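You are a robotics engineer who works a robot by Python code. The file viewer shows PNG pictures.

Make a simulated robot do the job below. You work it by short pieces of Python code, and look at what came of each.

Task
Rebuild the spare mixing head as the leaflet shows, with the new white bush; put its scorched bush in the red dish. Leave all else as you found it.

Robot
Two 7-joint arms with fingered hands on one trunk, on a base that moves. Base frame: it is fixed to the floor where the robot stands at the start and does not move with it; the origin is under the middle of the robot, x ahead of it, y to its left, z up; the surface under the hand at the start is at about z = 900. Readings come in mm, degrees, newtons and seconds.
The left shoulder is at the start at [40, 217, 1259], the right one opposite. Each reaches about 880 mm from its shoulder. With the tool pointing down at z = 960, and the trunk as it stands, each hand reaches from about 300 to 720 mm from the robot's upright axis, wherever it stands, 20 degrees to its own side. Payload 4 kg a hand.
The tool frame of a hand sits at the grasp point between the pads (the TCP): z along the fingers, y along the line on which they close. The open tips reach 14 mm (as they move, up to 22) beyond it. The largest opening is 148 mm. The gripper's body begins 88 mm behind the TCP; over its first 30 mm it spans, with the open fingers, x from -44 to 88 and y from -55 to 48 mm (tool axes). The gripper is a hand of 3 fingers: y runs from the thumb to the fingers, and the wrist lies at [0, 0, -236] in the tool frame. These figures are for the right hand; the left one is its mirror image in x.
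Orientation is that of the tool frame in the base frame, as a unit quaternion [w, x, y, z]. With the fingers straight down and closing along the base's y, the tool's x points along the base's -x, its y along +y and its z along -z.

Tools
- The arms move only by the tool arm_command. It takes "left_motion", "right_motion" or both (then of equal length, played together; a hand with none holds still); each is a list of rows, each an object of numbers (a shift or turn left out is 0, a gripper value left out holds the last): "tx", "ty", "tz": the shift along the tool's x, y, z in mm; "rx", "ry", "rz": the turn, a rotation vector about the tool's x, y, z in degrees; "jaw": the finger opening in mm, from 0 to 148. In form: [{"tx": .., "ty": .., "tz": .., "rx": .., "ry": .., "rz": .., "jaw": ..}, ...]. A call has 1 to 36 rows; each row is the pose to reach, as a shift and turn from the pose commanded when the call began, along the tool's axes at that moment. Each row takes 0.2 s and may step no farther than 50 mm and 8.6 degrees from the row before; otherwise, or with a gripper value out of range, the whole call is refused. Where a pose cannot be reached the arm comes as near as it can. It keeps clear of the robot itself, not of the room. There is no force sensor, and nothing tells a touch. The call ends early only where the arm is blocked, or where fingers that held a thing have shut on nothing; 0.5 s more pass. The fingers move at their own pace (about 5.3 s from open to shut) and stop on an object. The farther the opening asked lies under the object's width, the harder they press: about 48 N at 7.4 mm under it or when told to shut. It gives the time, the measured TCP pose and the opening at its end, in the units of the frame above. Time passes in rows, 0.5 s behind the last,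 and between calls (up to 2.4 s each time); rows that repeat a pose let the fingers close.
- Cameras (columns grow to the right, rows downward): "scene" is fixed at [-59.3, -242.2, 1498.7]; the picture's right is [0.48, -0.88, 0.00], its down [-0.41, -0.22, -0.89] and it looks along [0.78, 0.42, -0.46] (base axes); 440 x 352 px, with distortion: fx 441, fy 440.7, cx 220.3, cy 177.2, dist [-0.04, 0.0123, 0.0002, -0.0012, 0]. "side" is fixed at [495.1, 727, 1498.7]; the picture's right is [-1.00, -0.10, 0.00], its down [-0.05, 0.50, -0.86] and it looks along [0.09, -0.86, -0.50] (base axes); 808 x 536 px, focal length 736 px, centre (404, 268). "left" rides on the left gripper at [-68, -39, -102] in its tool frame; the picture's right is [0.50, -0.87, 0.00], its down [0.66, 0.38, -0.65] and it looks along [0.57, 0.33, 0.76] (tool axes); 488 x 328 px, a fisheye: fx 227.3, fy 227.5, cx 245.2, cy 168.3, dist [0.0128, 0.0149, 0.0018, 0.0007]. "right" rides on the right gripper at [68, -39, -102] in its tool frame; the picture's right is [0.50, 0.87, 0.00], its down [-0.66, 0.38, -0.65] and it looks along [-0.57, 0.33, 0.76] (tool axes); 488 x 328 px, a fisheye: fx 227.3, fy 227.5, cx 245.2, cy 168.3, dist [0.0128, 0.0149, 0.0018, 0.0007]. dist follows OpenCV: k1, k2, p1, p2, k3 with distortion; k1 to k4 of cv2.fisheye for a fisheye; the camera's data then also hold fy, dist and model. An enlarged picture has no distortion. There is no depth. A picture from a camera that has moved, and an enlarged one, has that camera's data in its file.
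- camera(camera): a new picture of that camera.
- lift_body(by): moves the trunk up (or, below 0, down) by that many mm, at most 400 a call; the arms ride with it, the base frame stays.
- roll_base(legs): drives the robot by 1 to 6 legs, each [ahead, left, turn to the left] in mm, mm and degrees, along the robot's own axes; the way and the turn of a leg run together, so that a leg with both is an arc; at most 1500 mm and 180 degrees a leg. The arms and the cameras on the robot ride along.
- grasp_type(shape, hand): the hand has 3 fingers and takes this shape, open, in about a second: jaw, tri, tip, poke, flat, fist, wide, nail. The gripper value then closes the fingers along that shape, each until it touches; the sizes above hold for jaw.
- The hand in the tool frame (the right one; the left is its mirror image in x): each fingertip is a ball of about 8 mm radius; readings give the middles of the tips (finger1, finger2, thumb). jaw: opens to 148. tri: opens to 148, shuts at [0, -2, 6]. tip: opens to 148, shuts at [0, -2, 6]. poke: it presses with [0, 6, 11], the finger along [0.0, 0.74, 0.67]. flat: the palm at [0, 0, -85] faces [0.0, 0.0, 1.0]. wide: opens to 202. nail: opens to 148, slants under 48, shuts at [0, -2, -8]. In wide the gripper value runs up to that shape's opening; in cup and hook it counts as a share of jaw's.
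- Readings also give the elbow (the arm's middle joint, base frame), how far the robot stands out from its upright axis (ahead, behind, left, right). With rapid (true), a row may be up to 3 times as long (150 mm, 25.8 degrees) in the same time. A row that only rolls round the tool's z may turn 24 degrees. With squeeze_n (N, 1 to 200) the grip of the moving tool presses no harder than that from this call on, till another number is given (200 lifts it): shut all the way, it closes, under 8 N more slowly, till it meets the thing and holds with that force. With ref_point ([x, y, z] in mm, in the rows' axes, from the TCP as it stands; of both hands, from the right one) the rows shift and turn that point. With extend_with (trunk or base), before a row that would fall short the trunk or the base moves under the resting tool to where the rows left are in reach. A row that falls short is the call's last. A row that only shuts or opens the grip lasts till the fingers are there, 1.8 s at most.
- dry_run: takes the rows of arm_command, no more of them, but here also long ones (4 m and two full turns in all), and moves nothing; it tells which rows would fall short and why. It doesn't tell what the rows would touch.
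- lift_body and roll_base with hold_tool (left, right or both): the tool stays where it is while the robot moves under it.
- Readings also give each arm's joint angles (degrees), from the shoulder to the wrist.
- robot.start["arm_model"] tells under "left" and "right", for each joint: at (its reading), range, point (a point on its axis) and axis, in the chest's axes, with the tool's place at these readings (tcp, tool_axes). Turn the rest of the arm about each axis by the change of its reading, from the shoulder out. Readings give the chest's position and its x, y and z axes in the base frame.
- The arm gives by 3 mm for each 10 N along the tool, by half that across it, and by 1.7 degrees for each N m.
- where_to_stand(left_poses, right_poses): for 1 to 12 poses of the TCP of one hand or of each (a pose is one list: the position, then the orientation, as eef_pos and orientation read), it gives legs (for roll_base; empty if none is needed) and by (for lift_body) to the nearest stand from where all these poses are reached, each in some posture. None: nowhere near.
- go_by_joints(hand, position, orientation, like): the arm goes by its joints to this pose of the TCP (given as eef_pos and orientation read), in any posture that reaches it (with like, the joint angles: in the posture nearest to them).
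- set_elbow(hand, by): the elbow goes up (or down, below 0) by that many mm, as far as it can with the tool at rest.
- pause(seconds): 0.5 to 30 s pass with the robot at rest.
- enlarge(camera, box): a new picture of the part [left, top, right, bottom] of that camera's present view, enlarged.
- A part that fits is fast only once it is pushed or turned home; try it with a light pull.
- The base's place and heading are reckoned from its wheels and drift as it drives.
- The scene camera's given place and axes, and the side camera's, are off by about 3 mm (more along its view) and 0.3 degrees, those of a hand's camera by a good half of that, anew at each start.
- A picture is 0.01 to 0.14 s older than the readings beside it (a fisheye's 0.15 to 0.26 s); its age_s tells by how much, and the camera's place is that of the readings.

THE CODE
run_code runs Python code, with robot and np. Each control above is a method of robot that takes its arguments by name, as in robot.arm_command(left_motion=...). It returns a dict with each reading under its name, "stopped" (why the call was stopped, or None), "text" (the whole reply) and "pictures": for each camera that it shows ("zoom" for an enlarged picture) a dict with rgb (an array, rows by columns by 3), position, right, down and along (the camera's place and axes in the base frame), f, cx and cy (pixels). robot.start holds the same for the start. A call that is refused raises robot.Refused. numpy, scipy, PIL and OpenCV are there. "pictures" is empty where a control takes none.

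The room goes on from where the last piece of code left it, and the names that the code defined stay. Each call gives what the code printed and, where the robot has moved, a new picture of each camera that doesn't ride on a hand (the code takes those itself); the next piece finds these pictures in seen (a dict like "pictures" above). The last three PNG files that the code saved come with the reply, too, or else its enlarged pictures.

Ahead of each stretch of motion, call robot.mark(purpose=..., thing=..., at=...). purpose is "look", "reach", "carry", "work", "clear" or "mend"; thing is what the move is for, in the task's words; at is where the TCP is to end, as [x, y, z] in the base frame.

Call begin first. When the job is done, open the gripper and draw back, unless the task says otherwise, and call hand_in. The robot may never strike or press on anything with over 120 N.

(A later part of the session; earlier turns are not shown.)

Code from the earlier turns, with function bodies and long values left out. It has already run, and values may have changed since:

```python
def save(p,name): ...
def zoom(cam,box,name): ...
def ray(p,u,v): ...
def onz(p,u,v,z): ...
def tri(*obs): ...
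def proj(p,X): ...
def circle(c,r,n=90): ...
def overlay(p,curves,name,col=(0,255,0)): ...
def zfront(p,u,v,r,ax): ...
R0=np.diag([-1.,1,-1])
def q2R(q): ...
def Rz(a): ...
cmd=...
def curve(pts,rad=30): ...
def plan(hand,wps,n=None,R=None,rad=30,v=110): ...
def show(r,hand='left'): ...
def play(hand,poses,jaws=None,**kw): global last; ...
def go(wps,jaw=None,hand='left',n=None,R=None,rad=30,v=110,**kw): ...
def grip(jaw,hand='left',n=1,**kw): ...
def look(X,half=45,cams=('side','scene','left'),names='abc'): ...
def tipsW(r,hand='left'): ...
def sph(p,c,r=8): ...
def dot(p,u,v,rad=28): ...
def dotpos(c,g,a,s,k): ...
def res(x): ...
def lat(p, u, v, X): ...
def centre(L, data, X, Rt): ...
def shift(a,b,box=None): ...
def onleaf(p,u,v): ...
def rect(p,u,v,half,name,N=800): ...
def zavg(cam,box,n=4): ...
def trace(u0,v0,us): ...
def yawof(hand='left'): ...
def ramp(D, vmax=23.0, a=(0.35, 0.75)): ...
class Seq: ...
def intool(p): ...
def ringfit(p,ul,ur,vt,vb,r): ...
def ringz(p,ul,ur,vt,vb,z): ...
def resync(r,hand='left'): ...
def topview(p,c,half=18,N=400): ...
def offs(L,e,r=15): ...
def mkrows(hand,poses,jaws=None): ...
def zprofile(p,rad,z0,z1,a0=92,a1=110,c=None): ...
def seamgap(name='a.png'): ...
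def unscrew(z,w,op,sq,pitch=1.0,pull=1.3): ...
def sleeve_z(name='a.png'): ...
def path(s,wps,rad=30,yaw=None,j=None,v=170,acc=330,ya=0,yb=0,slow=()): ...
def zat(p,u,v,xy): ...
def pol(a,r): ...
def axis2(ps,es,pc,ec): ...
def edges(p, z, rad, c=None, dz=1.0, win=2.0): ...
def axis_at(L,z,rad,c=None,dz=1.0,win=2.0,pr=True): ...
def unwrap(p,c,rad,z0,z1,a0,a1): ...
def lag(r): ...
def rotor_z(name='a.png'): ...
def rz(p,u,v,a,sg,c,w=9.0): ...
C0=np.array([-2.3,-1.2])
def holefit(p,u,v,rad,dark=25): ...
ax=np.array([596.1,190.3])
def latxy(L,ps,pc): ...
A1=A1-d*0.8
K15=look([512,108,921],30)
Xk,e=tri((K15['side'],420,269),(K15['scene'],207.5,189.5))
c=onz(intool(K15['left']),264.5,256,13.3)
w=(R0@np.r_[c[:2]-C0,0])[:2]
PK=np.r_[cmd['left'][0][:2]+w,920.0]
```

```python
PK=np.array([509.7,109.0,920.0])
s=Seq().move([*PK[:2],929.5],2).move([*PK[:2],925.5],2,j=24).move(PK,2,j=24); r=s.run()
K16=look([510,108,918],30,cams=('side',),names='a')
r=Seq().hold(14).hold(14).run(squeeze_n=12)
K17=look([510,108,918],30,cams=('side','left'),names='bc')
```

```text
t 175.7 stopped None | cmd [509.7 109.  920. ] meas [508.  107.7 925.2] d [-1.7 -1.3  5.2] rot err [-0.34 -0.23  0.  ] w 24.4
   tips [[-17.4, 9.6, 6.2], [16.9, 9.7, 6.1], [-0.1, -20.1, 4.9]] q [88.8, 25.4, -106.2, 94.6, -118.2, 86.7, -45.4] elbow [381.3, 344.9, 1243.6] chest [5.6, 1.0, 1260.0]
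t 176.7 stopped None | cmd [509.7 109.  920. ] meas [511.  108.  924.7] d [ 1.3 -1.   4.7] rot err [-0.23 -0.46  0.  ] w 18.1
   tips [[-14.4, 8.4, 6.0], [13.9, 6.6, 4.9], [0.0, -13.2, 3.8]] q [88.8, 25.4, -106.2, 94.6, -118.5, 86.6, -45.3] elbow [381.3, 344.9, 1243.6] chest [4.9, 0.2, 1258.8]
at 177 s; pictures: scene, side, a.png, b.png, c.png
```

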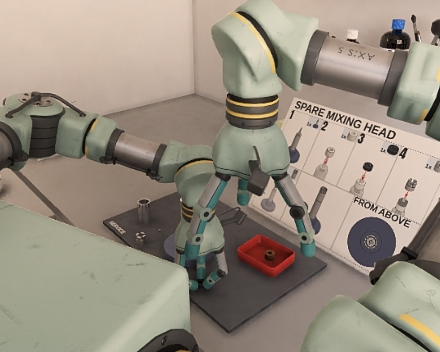

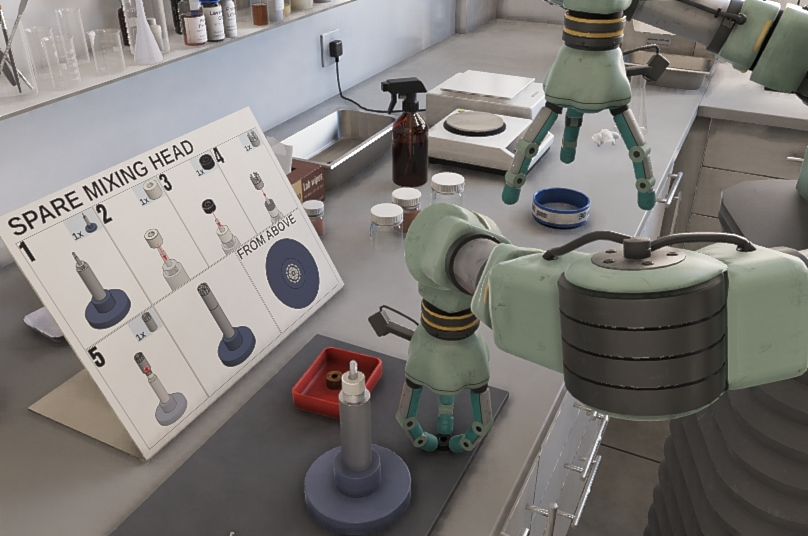

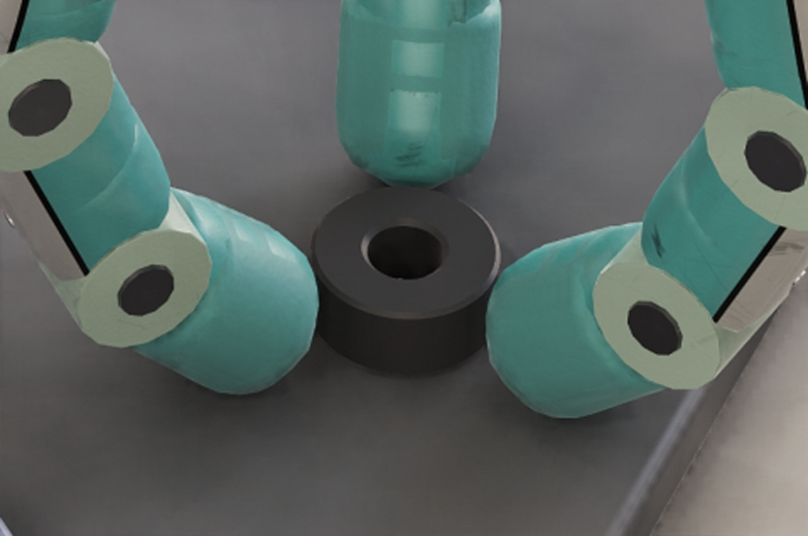

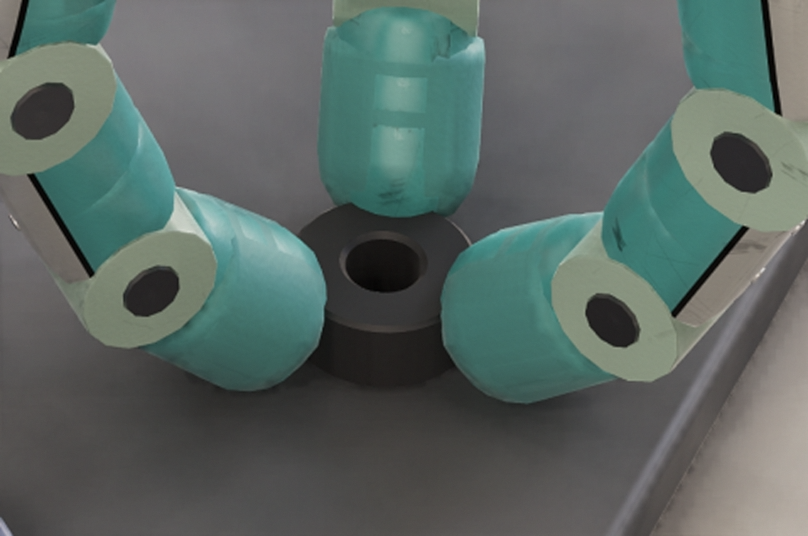

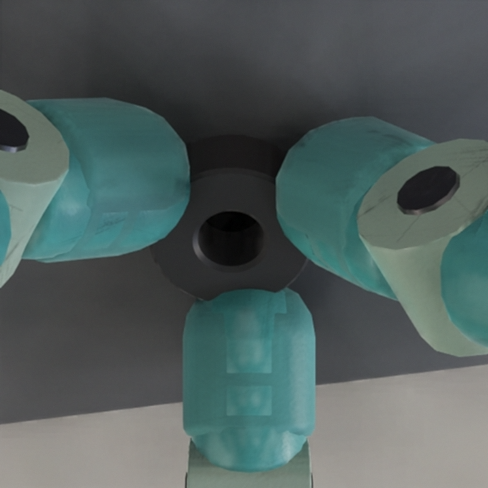

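```python
PK=np.array([511.4,110.6,924.3])
r=Seq().hold(25).move(PK,2).run()
K18=look([510,108,918],30)
for K_ in (K16,K18):
    p=K_['side']; print(p['cx'],p['cy'],p['f'])
```

```text
t 178.3 stopped None | cmd [511.4 110.6 924.3] meas [511.  108.5 925.2] d [-0.4 -2.1  0.9] rot err [-0.23  0.    0.  ] w 24.9
   tips [[-18.5, 9.6, 5.8], [17.0, 8.8, 6.4], [-0.8, -17.8, 5.3]] q [88.8, 25.5, -106.2, 94.3, -117.9, 86.8, -45.9] elbow [382.5, 348.7, 1243.7] chest [5.3, -0.1, 1258.8]
-15.7 -1466.4 7446.6
-15.7 -1466.4 7446.6
at 178 s; pictures: scene, side, a.png, b.png, c.png
```

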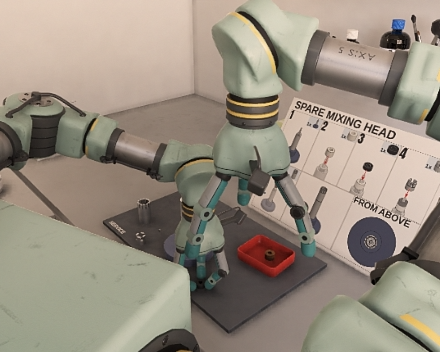

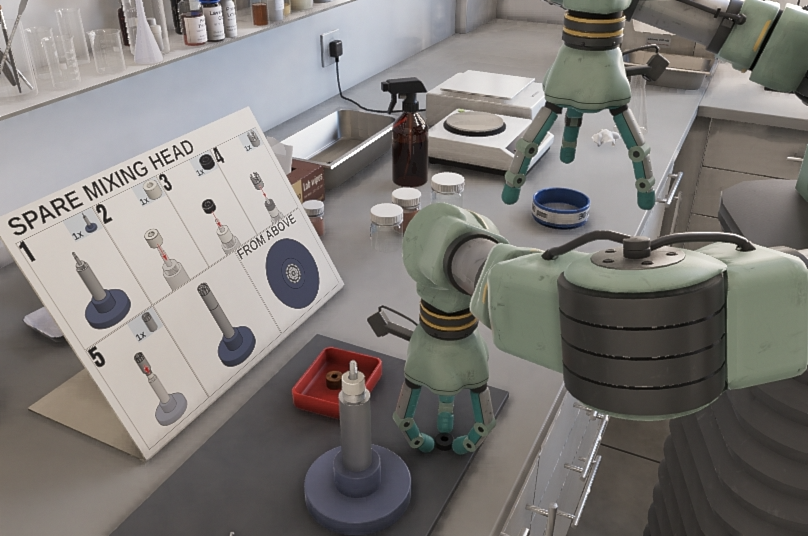

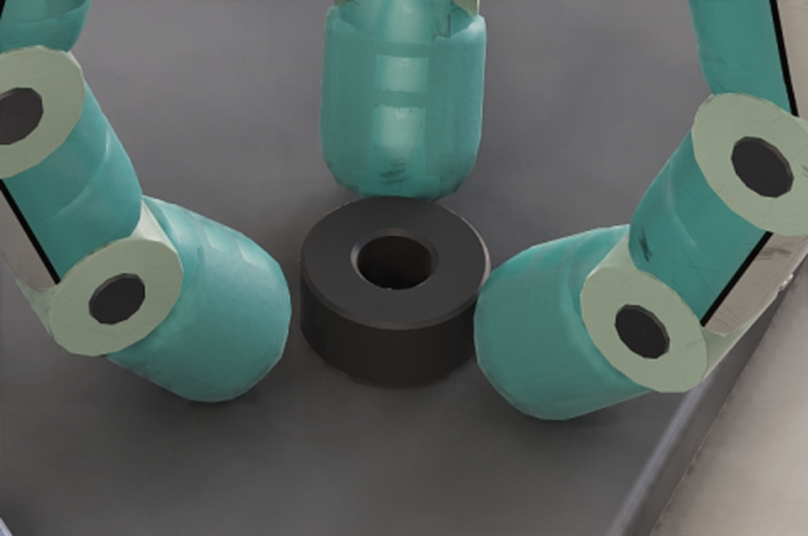

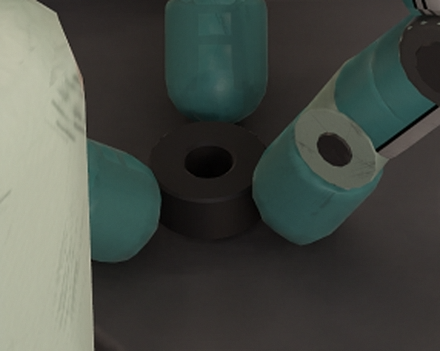

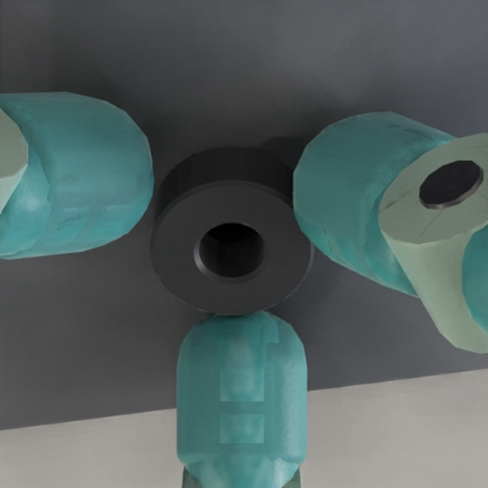

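```python
r=Seq().hold(17).hold(17).run(squeeze_n=5)
K19=look([510,108,918],30)
```

```text
t 179.0 stopped None | cmd [511.4 110.6 924.3] meas [510.  108.8 924.5] d [-1.4 -1.8  0.2] rot err [-0.23  0.    0.  ] w 21.7
   tips [[-15.8, 8.8, 5.3], [14.3, 8.3, 5.3], [0.5, -16.1, 4.9]] q [88.8, 25.5, -106.2, 94.3, -117.9, 86.8, -45.9] elbow [382.5, 348.7, 1243.7] chest [5.3, -0.0, 1258.8]
at 179 s; pictures: scene, side, a.png, b.png, c.png
```

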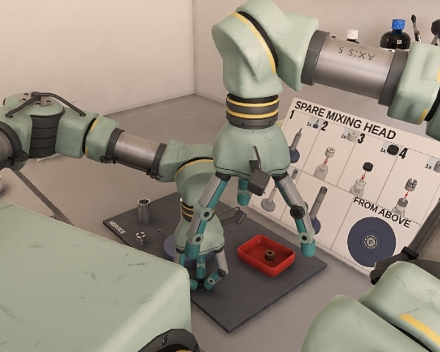

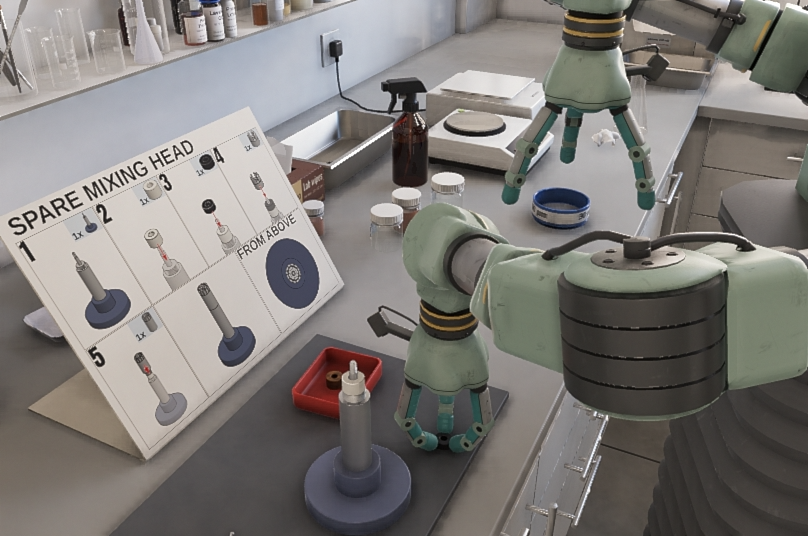

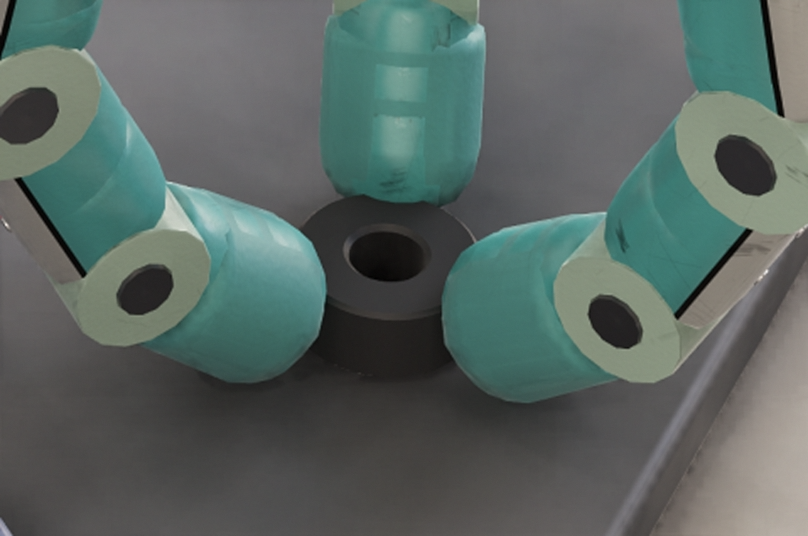

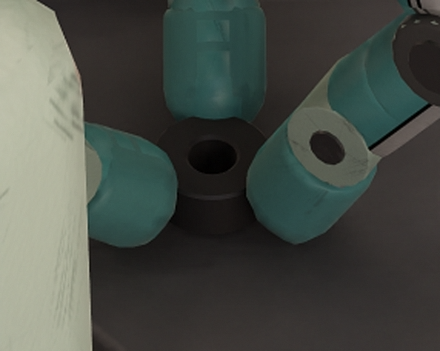

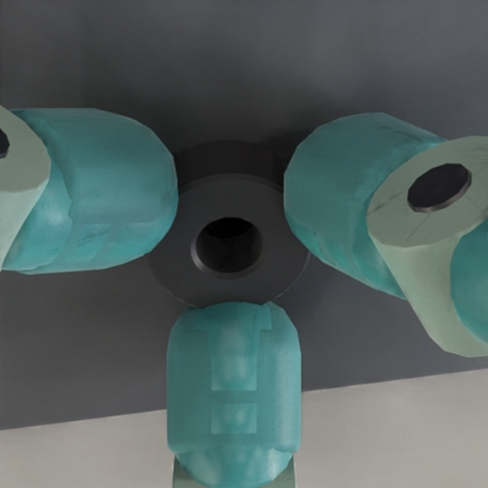

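```python
robot.mark(purpose='carry',thing='black ring of the mixing head',at=[*A1,1076])
r=Seq().move(PK+[0,0,7],2).run()
K20=look([510,108,924],30)
print(onz(intool(K19['left']),227.5,246,5))
```

```text
t 179.9 stopped None | cmd [511.4 110.6 931.3] meas [510.2 109.7 932.8] d [-1.2 -0.9  1.5] rot err [-0.23  0.    0.  ] w 19.7
   tips [[-10.1, 5.7, 2.6], [9.4, 6.0, 3.5], [-0.3, -12.4, 3.9]] q [89.7, 25.7, -106.0, 94.8, -117.5, 87.4, -46.2] elbow [380.4, 349.2, 1249.8] chest [5.3, -0.1, 1258.8]
[-2.65240728 -1.04894031  5.        ]
at 180 s; pictures: scene, side, a.png, b.png, c.png
```

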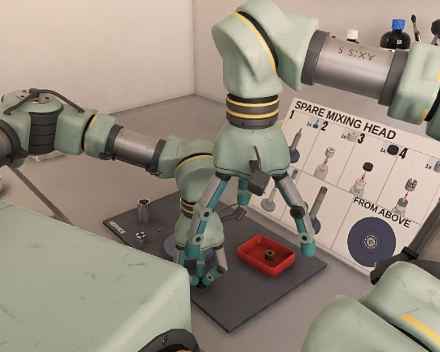

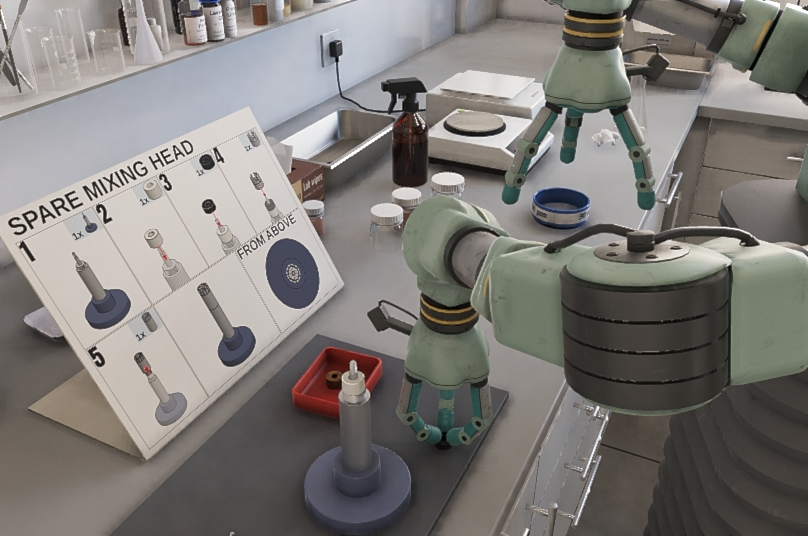

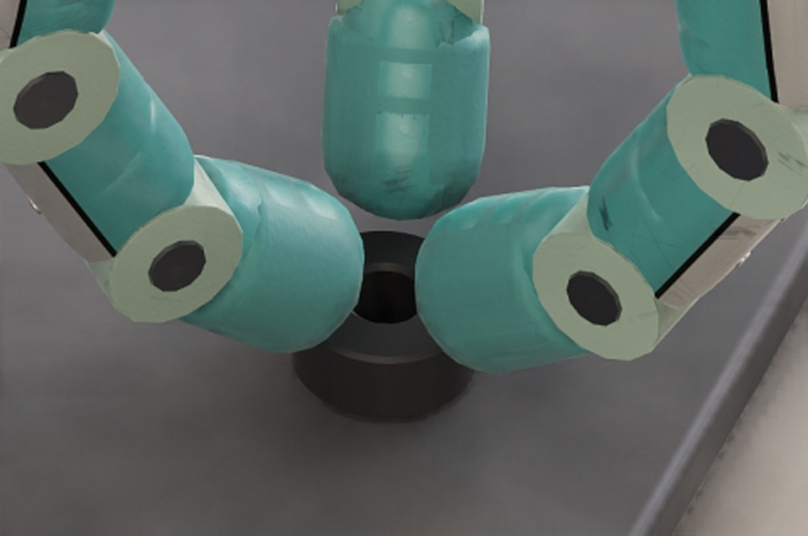

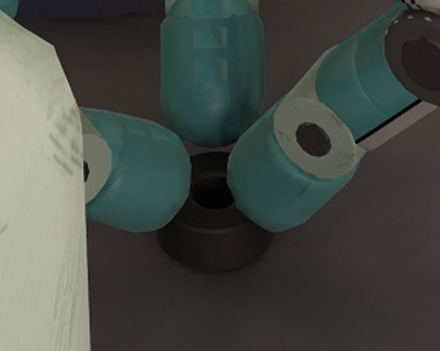

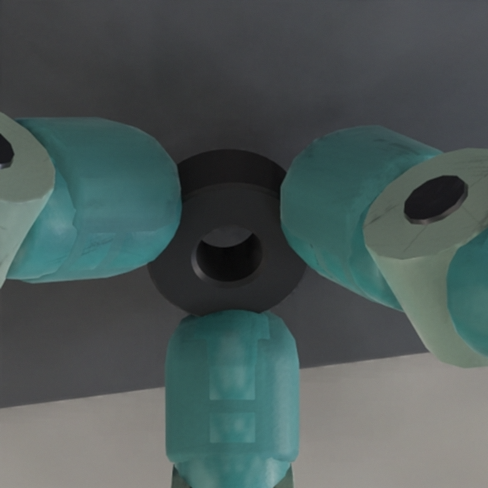

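```python
K21=look([511,110,925],18,cams=('left',),names='a')
z1=zoom('side',[490,170,535,210],'b.png')
z2=zoom('right',[80,60,140,120],'c.png')
```

```text
at 180 s; pictures: a.png, b.png, c.png
```

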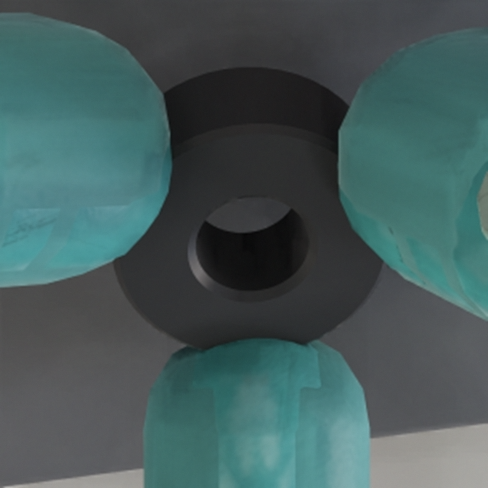

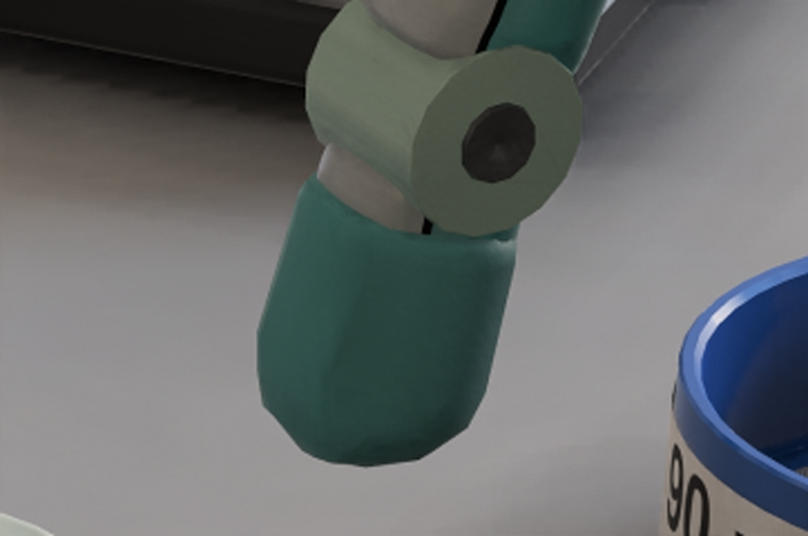

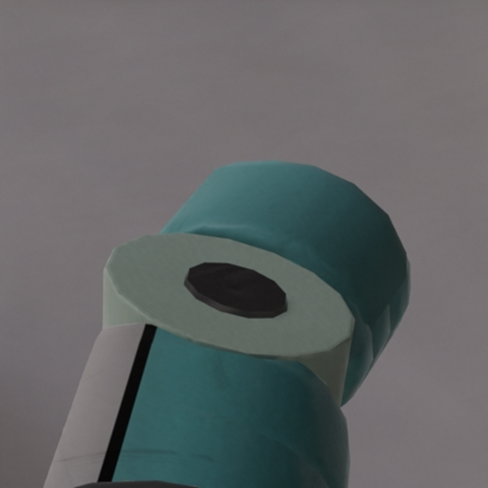

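```python
robot.mark(purpose='mend',thing='black ring of the mixing head (regrip with the nail pinch)',at=[*PK[:2],922])
r=Seq().path([[*PK[:2],962]],yaw=-10,j=30).run()
r=robot.grasp_type(shape='nail',hand='left'); show(r)
r=Seq().path([[*PK[:2],948]],j=31,v=4).hold(31,3).run(squeeze_n=20)
K22=look([511,110,935],36)
```

```text
t 181.2 stopped None | cmd [511.4 110.6 962. ] meas [510.  108.6 964. ] d [-1.4 -2.   2. ] rot err [-0.24 -0.09  0.02] w 30.6
   tips [[-19.7, 11.2, 6.2], [20.0, 11.7, 5.4], [0.7, -22.4, 5.9]] q [93.8, 26.0, -106.4, 96.1, -114.5, 88.8, -56.6] elbow [377.2, 348.9, 1274.9] chest [5.3, -0.1, 1258.8]
t 182.1 stopped None | cmd [511.4 110.6 962. ] meas [509.6 108.4 963.7] d [-1.8 -2.2  1.7] rot err [-0.24 -0.09  0.02] w 139.7
   tips [[-69.3, 40.6, 6.3], [69.0, 40.1, 6.3], [0.6, -80.8, 5.8]] q [93.8, 26.0, -106.4, 96.2, -114.6, 88.8, -56.5] elbow [377.2, 348.9, 1274.9] chest [5.3, -0.1, 1258.8]
t 188.6 stopped None | cmd [511.4 110.6 948. ] meas [509.8 108.1 949.1] d [-1.6 -2.5  1.1] rot err [-0.24 -0.09  0.02] w 31.6
   tips [[-19.7, 11.0, -9.0], [20.3, 12.0, -9.2], [0.3, -23.0, -7.2]] q [92.3, 25.8, -106.8, 95.6, -115.4, 87.6, -56.0] elbow [384.6, 351.7, 1266.3] chest [5.3, -0.0, 1258.8]
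at 189 s; pictures: scene, side, a.png, b.png, c.png
```

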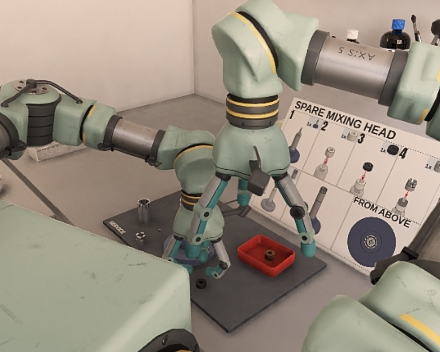

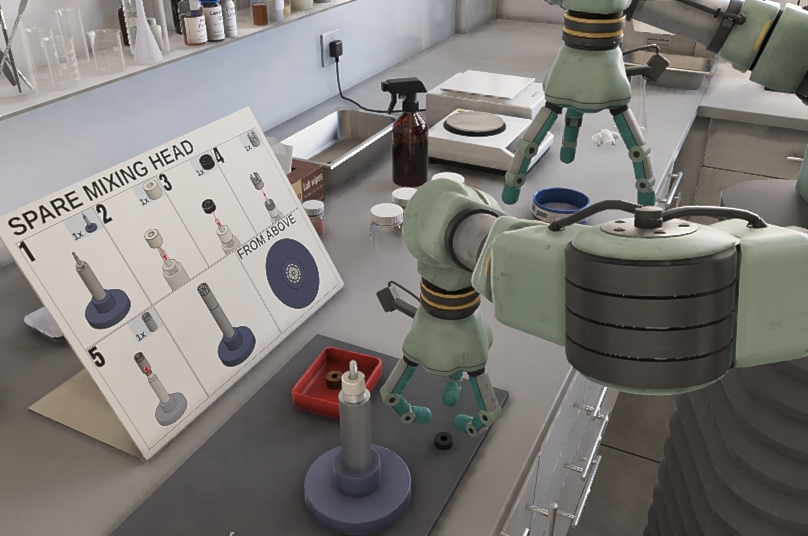

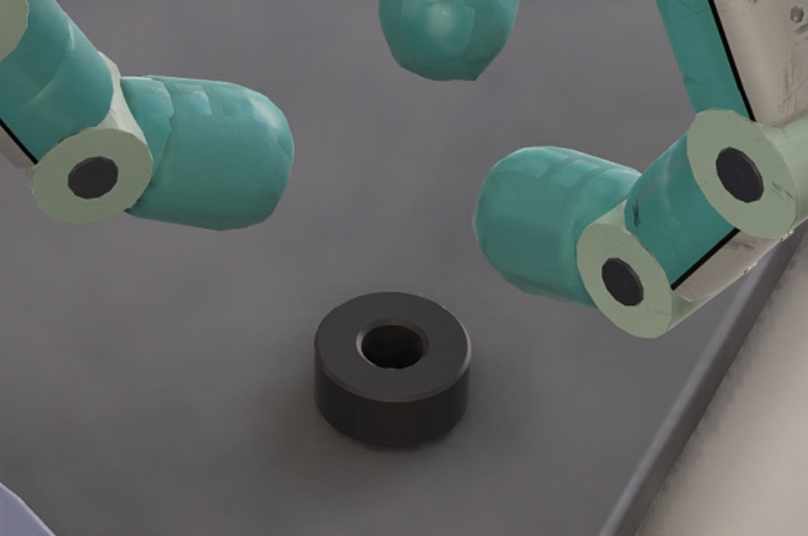

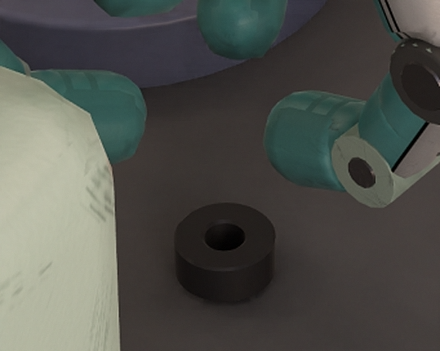

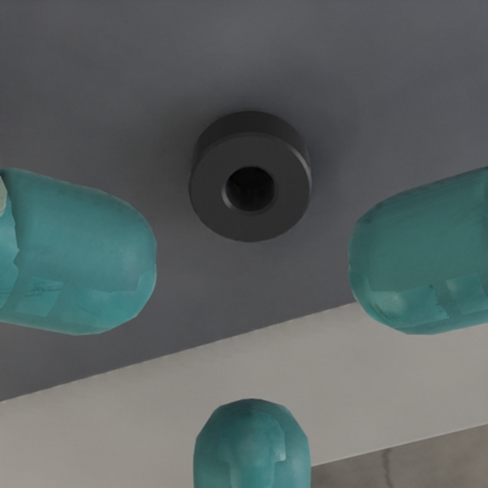

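```python
Xk,e=tri((K22['side'],392.5,344),(K22['scene'],225,235)); print(Xk,e)
c=offs(K22,(189,313,133,242),10.5)
cc=[511.9,110]
for a_ in (rz(K22['side'],93,177,20,1,cc),rz(K22['side'],622,281,140,-1,cc),rz(K22['scene'],361,173,260,-1,cc),rz(K22['side'],739,175,140,-1,cc)): print(a_[0],a_[1]+1075)
print('tips',zat(K22['side'],294,150,np.array(cc)+16*np.array([np.cos(.35),np.sin(.35)])),zat(K22['scene'],264,135,np.array(cc)+17*np.array([np.cos(4.3),np.sin(4.3)])),zat(K22['side'],473,222,np.array(cc)+18*np.array([np.cos(2.2),np.sin(2.2)])))
```

```text
[511.698564   109.3725707  920.43304465] [np.float64(0.71), np.float64(0.71)]
in tool [-2.76 -1.87 30.  ] [ 0.2 -0.2 -0.3  0.3] part - hand (base) [ 0.34 -0.74]
44.0 968.3
45.2 968.3
43.8 964.6
62.1 996.3
tips 959.0612946379368 956.8336848416751 957.0786208360537
at 189 s; pictures: none, as the robot has not moved
```

```python
PK=np.array([511.6,110.0,909.0])
robot.mark(purpose='reach',thing='black ring of the mixing head',at=PK.tolist())
r=Seq().path([PK],yaw=-22,j=27,v=60,slow=[(-6,0,15)]).run()
K23=look([511,110,918],30)
```

```text
t 190.1 stopped None | cmd [511.6 110.  909. ] meas [511.2 107.3 911.4] d [-0.4 -2.7  2.4] rot err [-0.22  0.04 -0.01] w 26.7
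   tips [[-18.6, 10.5, -7.4], [17.8, 10.9, -8.6], [-1.0, -21.2, -8.2]] q [89.1, 24.5, -109.3, 93.1, -116.1, 83.2, -66.7] elbow [384.2, 343.2, 1242.6] chest [5.4, -0.1, 1258.8]
at 190 s; pictures: scene, side, a.png, b.png, c.png
```

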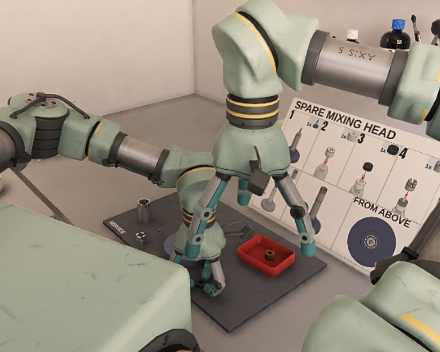

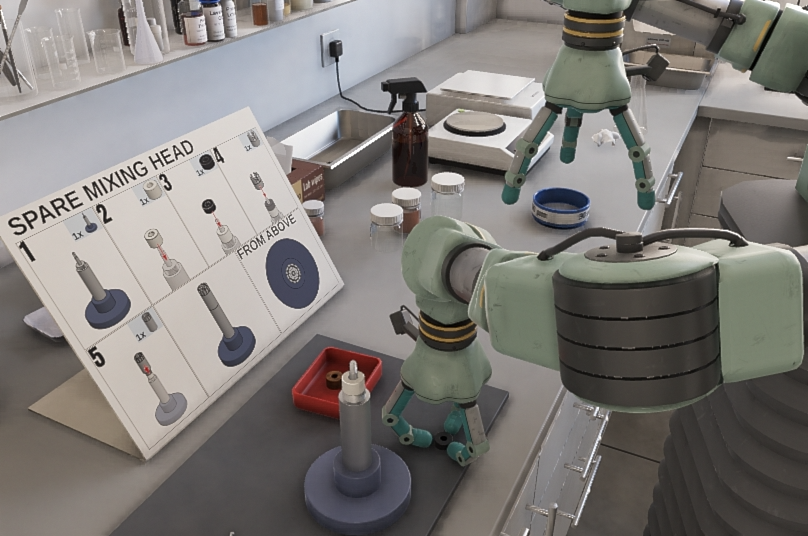

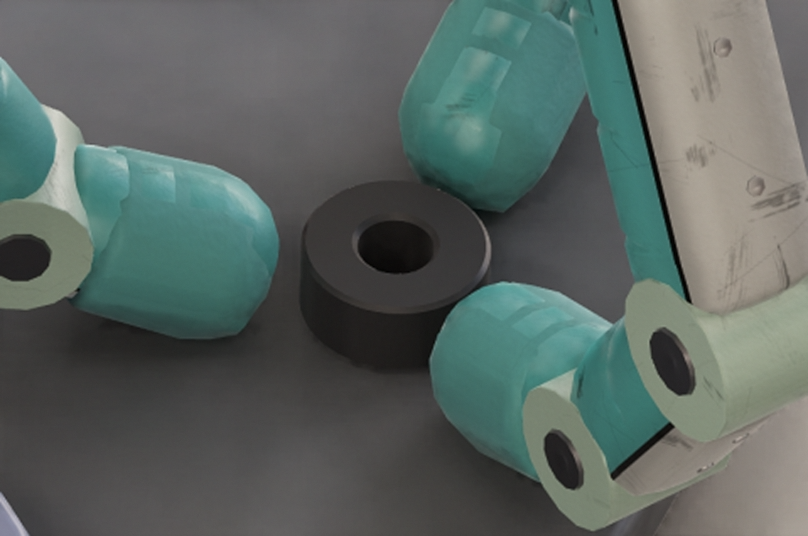

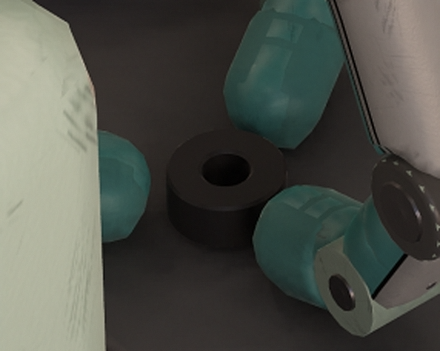

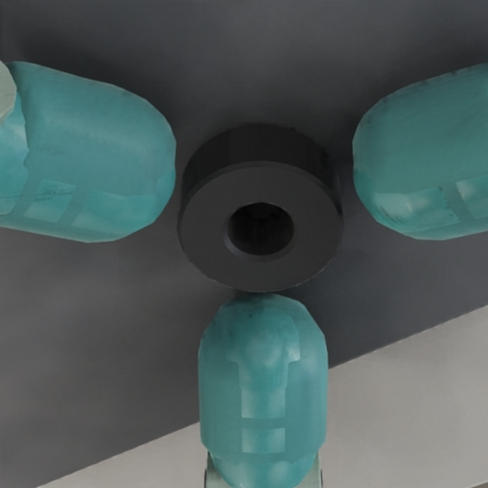

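```python
r=Seq().move(PK-[0,0,0.6],1,j=16).hold(16,3).run(squeeze_n=5)
K24=look([511,110,918],30,cams=('side',),names='a')
r=Seq().move(PK+[0,0,7],2).run()
K25=look([511,110,925],30,cams=('side','left'),names='bc')
```

```text
t 191.2 stopped None | cmd [511.6 110.  908.4] meas [510.4 107.7 911.1] d [-1.2 -2.3  2.7] rot err [-0.11  0.02  0.1 ] w 19.5
   tips [[-14.9, 8.2, -8.5], [15.1, 7.1, -8.9], [0.8, -16.4, -9.3]] q [89.0, 24.5, -109.3, 93.1, -116.1, 83.1, -66.7] elbow [384.2, 343.2, 1242.6] chest [5.3, -0.1, 1258.8]
t 192.0 stopped None | cmd [511.6 110.  916. ] meas [510.2 107.6 917.6] d [-1.4 -2.4  1.6] rot err [-0.11  0.02  0.1 ] w 19.5
   tips [[-14.9, 8.2, -8.5], [15.1, 7.1, -8.9], [0.8, -16.4, -9.3]] q [89.8, 24.6, -109.1, 93.6, -115.7, 83.7, -66.7] elbow [384.2, 343.5, 1248.2] chest [5.3, -0.2, 1258.8]
at 192 s; pictures: scene, side, a.png, b.png, c.png
```

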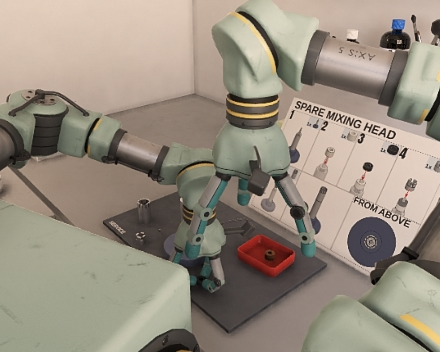

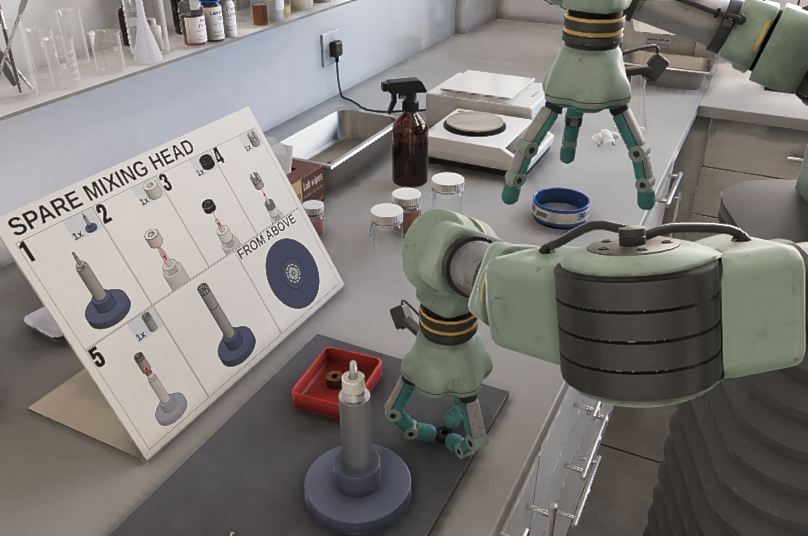

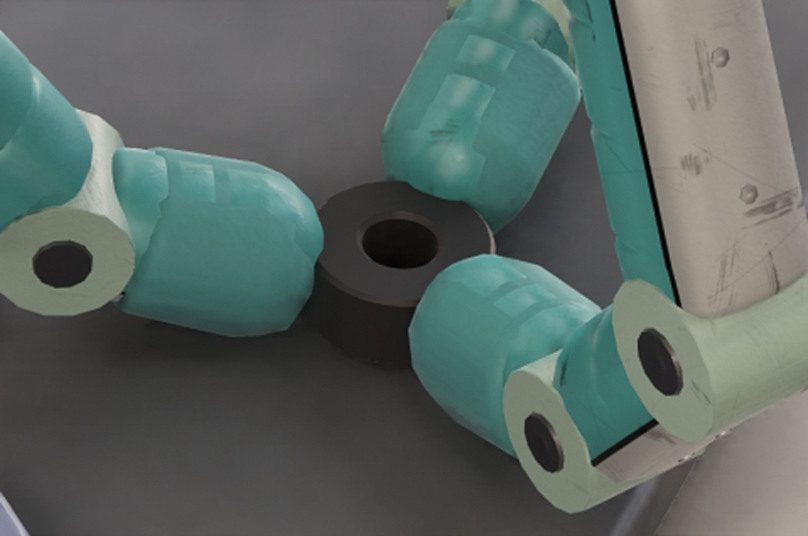

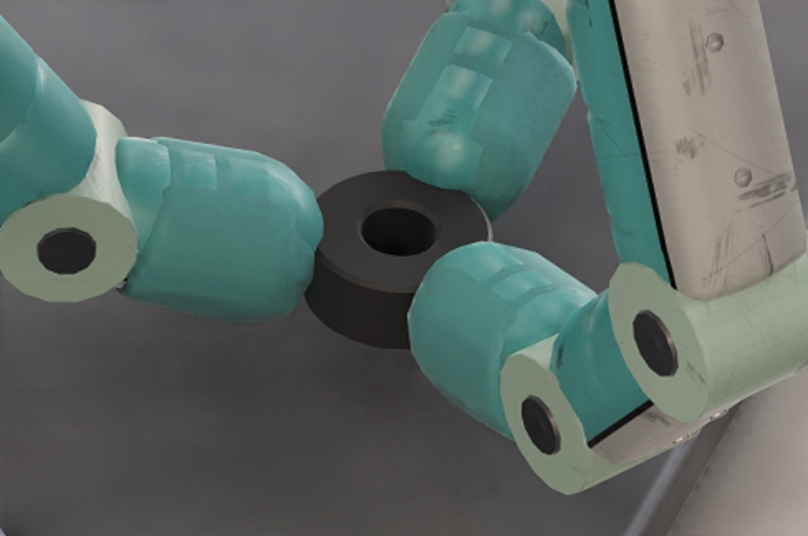

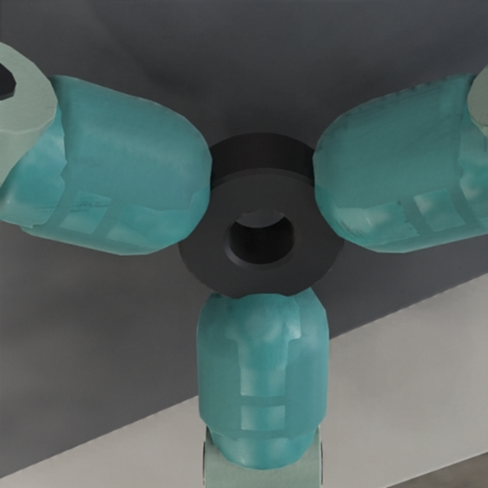

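```python
r=robot.pause(seconds=2); show(r)
K26=look([511,110,925],30)
print(shift(K25['side'],K26['side'],[345,195,440,262]),shift(K25['side'],K26['side'],[20,200,130,300]))
```

```text
t 194.0 stopped None | cmd [511.6 110.  916. ] meas [510.2 107.6 917.6] d [-1.4 -2.4  1.6] rot err [-0.11  0.02  0.1 ] w 18.6
   tips [[-12.8, 9.0, -9.2], [15.1, 7.1, -8.9], [0.8, -16.4, -9.3]] q [89.8, 24.5, -109.1, 93.6, -115.7, 83.7, -66.7] elbow [384.0, 341.1, 1248.7] chest [5.4, -0.1, 1258.8]
(2.14, 5.61, 0.966) (4.08, 6.81, 0.993)
at 194 s; pictures: scene, side, a.png, b.png, c.png
```

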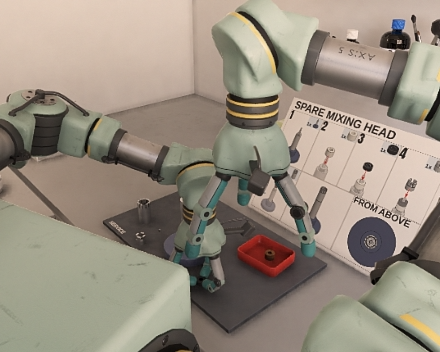

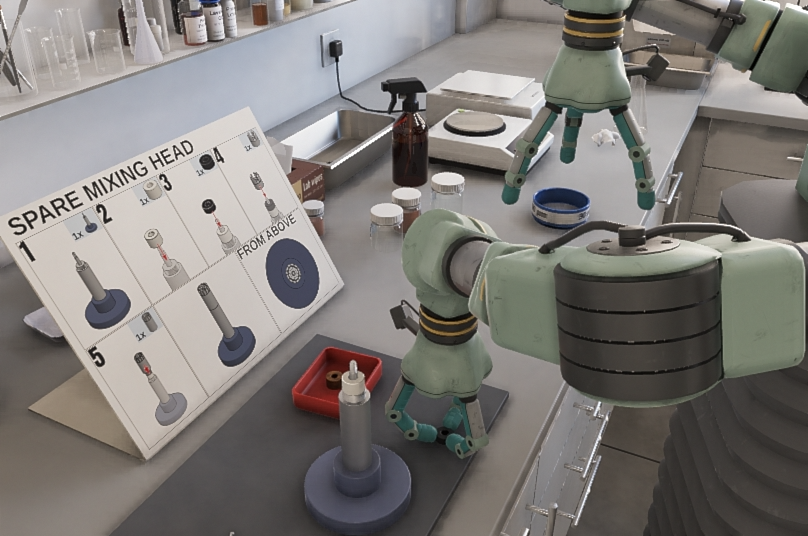

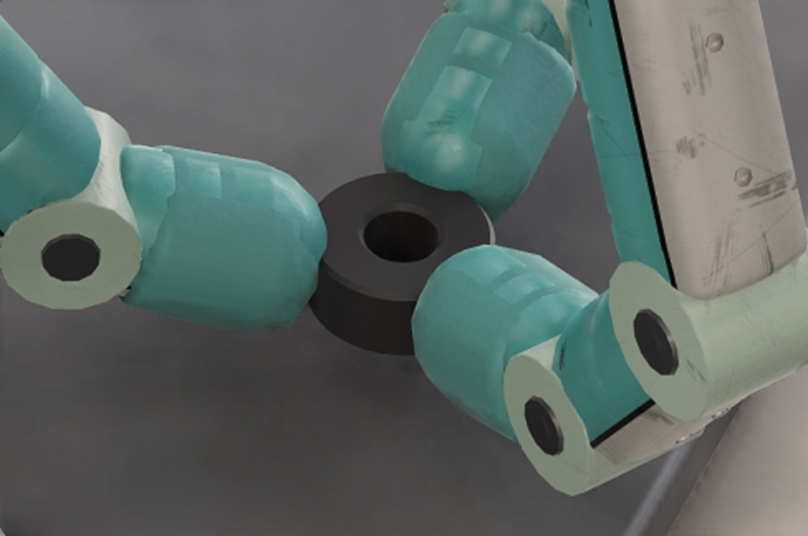

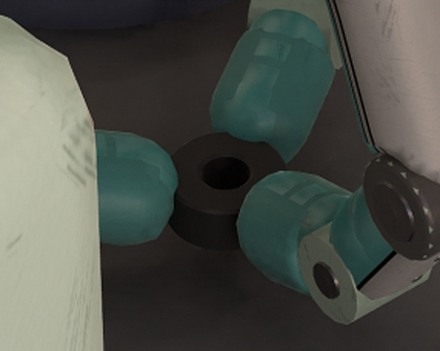

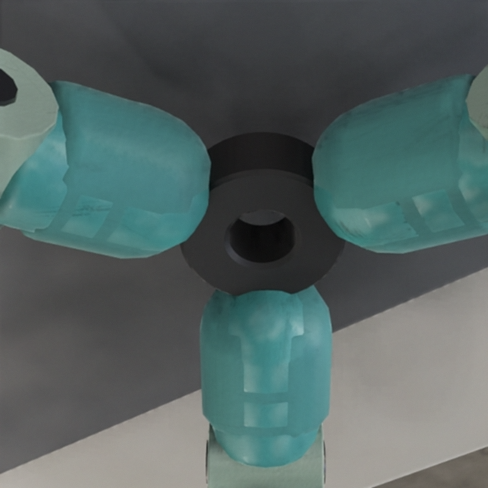

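```python
print(tri((K26['side'],400,234),(K26['scene'],226,172)))
A2=np.array([596.9,189.8])
robot.mark(purpose='carry',thing='black ring of the mixing head',at=[*A2,1062])
r=Seq().path([[*PK[:2],1112],[*A2,1112],[*A2,1086]],rad=[50,18],yaw=0,v=140,acc=260).run()
L25=look([*ax,1086],30)
```

```text
(array([510.81336215, 108.72036855, 928.0237926 ]), [np.float64(0.78), np.float64(0.78)])
t 197.2 stopped None | cmd [ 596.9  189.8 1086. ] meas [ 595.3  191.6 1087.7] d [-1.6  1.8  1.7] rot err [-0.23 -0.23 -0.23] w 18.6
   tips [[-13.4, 7.7, -8.5], [13.0, 7.9, -8.7], [0.8, -16.4, -9.3]] q [106.4, 27.6, -108.3, 74.1, -104.4, 100.7, -78.1] elbow [367.3, 358.4, 1346.6] chest [7.3, 0.5, 1258.8]
at 197 s; pictures: scene, side, a.png, b.png, c.png
```

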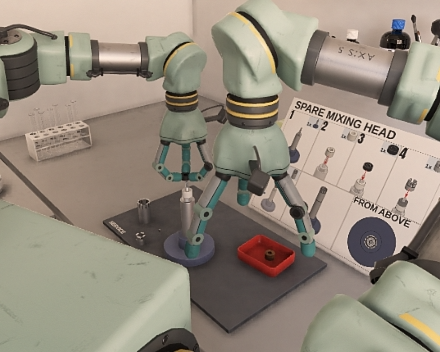

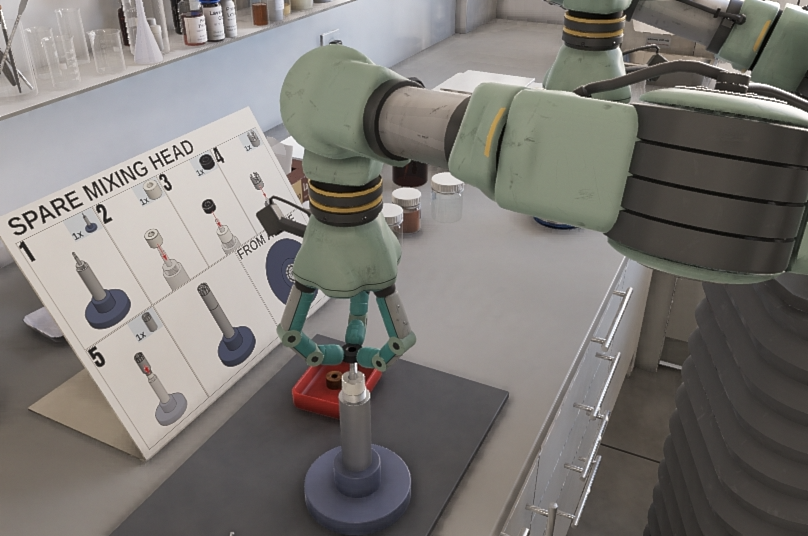

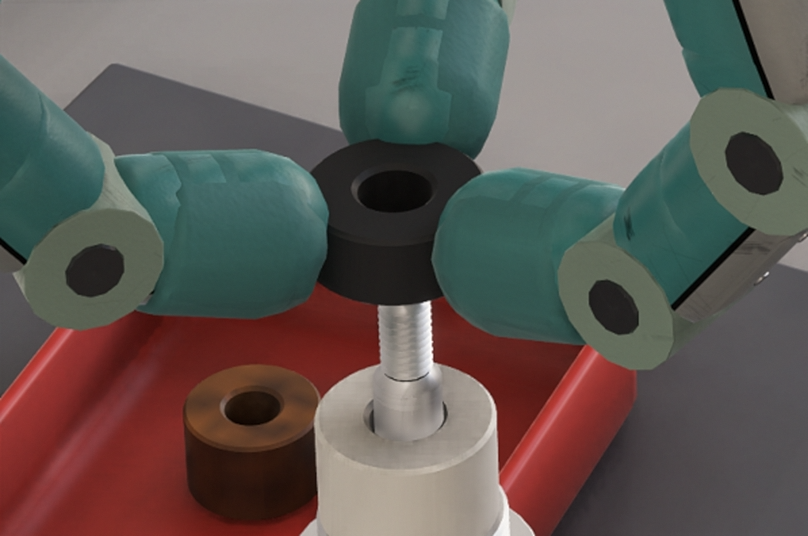

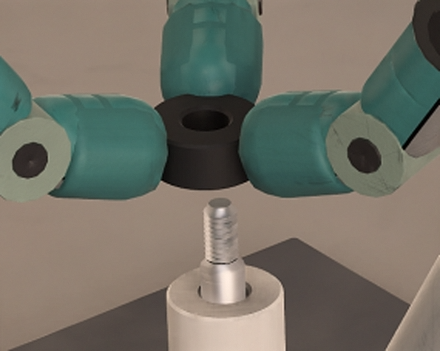

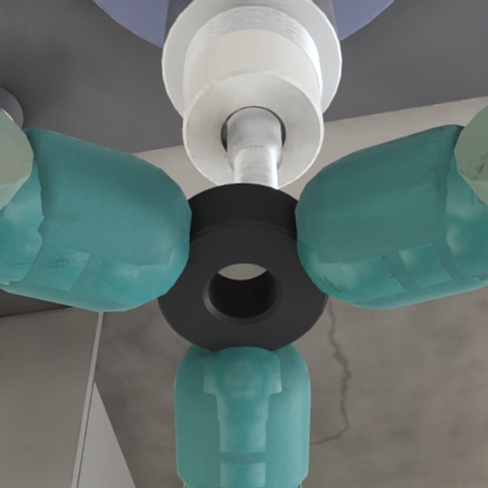

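```python
d=latxy(L25,(394,190),(205,119)); A2=A2-d-[0.2,0.3]; print(A2)
r=Seq().path([[*A2,1082.5],[*A2,1070]],rad=1.5,v=18).run()
L26=look([*ax,1076],30)
```

```text
part - shaft [0.06 2.41] z 1098.63 1097.5
[596.64389917 187.09489365]
t 198.7 stopped None | cmd [ 596.64  187.09 1070.  ] meas [ 594.5  186.5 1072. ] d [-2.14 -0.59  2.  ] rot err [-0.23 -0.23 -0.23] w 18.5
   tips [[-13.4, 7.7, -8.5], [14.8, 7.9, -7.4], [0.8, -16.4, -9.3]] q [104.9, 27.5, -108.1, 74.9, -105.0, 99.0, -76.2] elbow [364.1, 359.4, 1337.1] chest [7.4, 0.8, 1258.8]
at 199 s; pictures: scene, side, a.png, b.png, c.png
```

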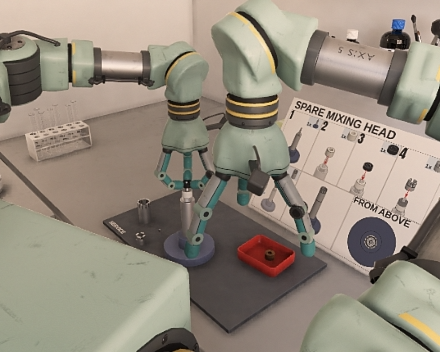

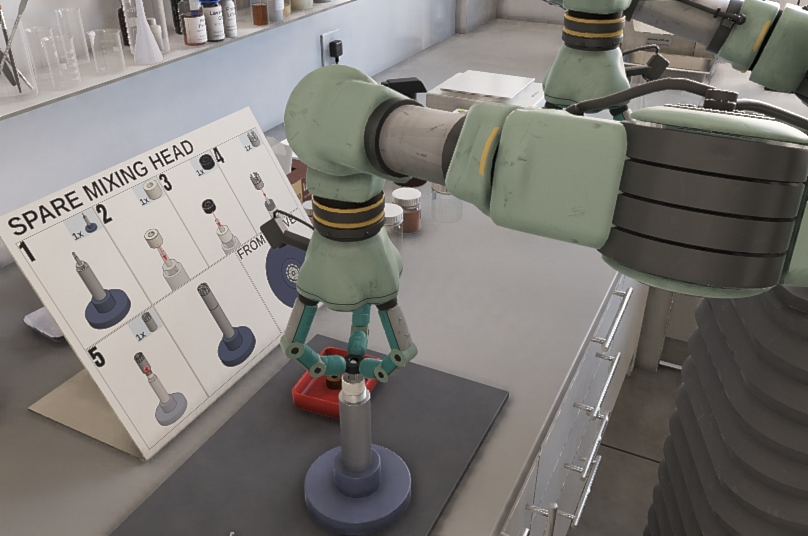

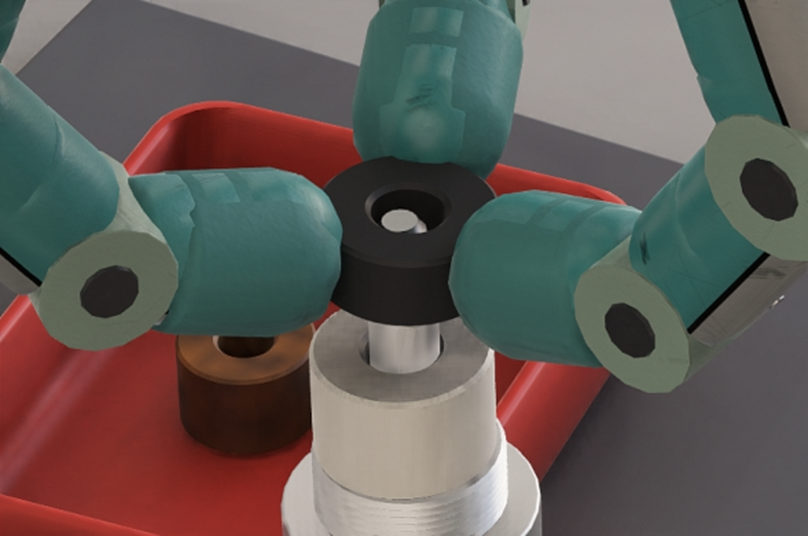

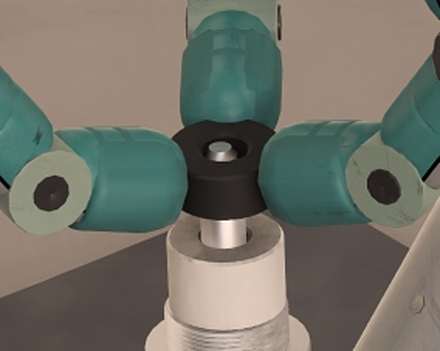

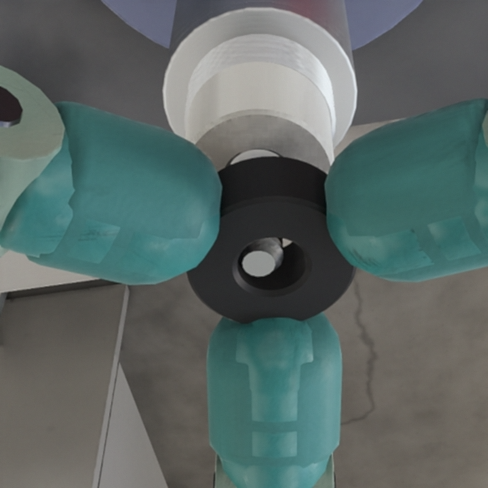

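```python
d=latxy(L26,(408,209),(225,146)); A2=A2-d; print(A2)
r=Seq().path([[*A2,1069],[*A2,1061.6]],rad=0.8,v=14).run()
L27=look([*ax,1070],30)
```

```text
part - shaft [-0.8  -1.68] z 1083.18 1082.25
[597.44541723 188.77963865]
t 199.8 stopped None | cmd [ 597.45  188.78 1061.6 ] meas [ 595.2  187.5 1064.9] d [-2.25 -1.28  3.3 ] rot err [-0.23 -0.23 -0.23] w 18.1
   tips [[-13.4, 7.7, -8.5], [15.2, 8.1, -8.8], [0.8, -16.4, -9.3]] q [104.0, 27.5, -108.1, 74.8, -105.2, 98.3, -76.0] elbow [372.1, 357.8, 1330.2] chest [7.2, 0.7, 1258.8]
at 200 s; pictures: scene, side, a.png, b.png, c.png
```

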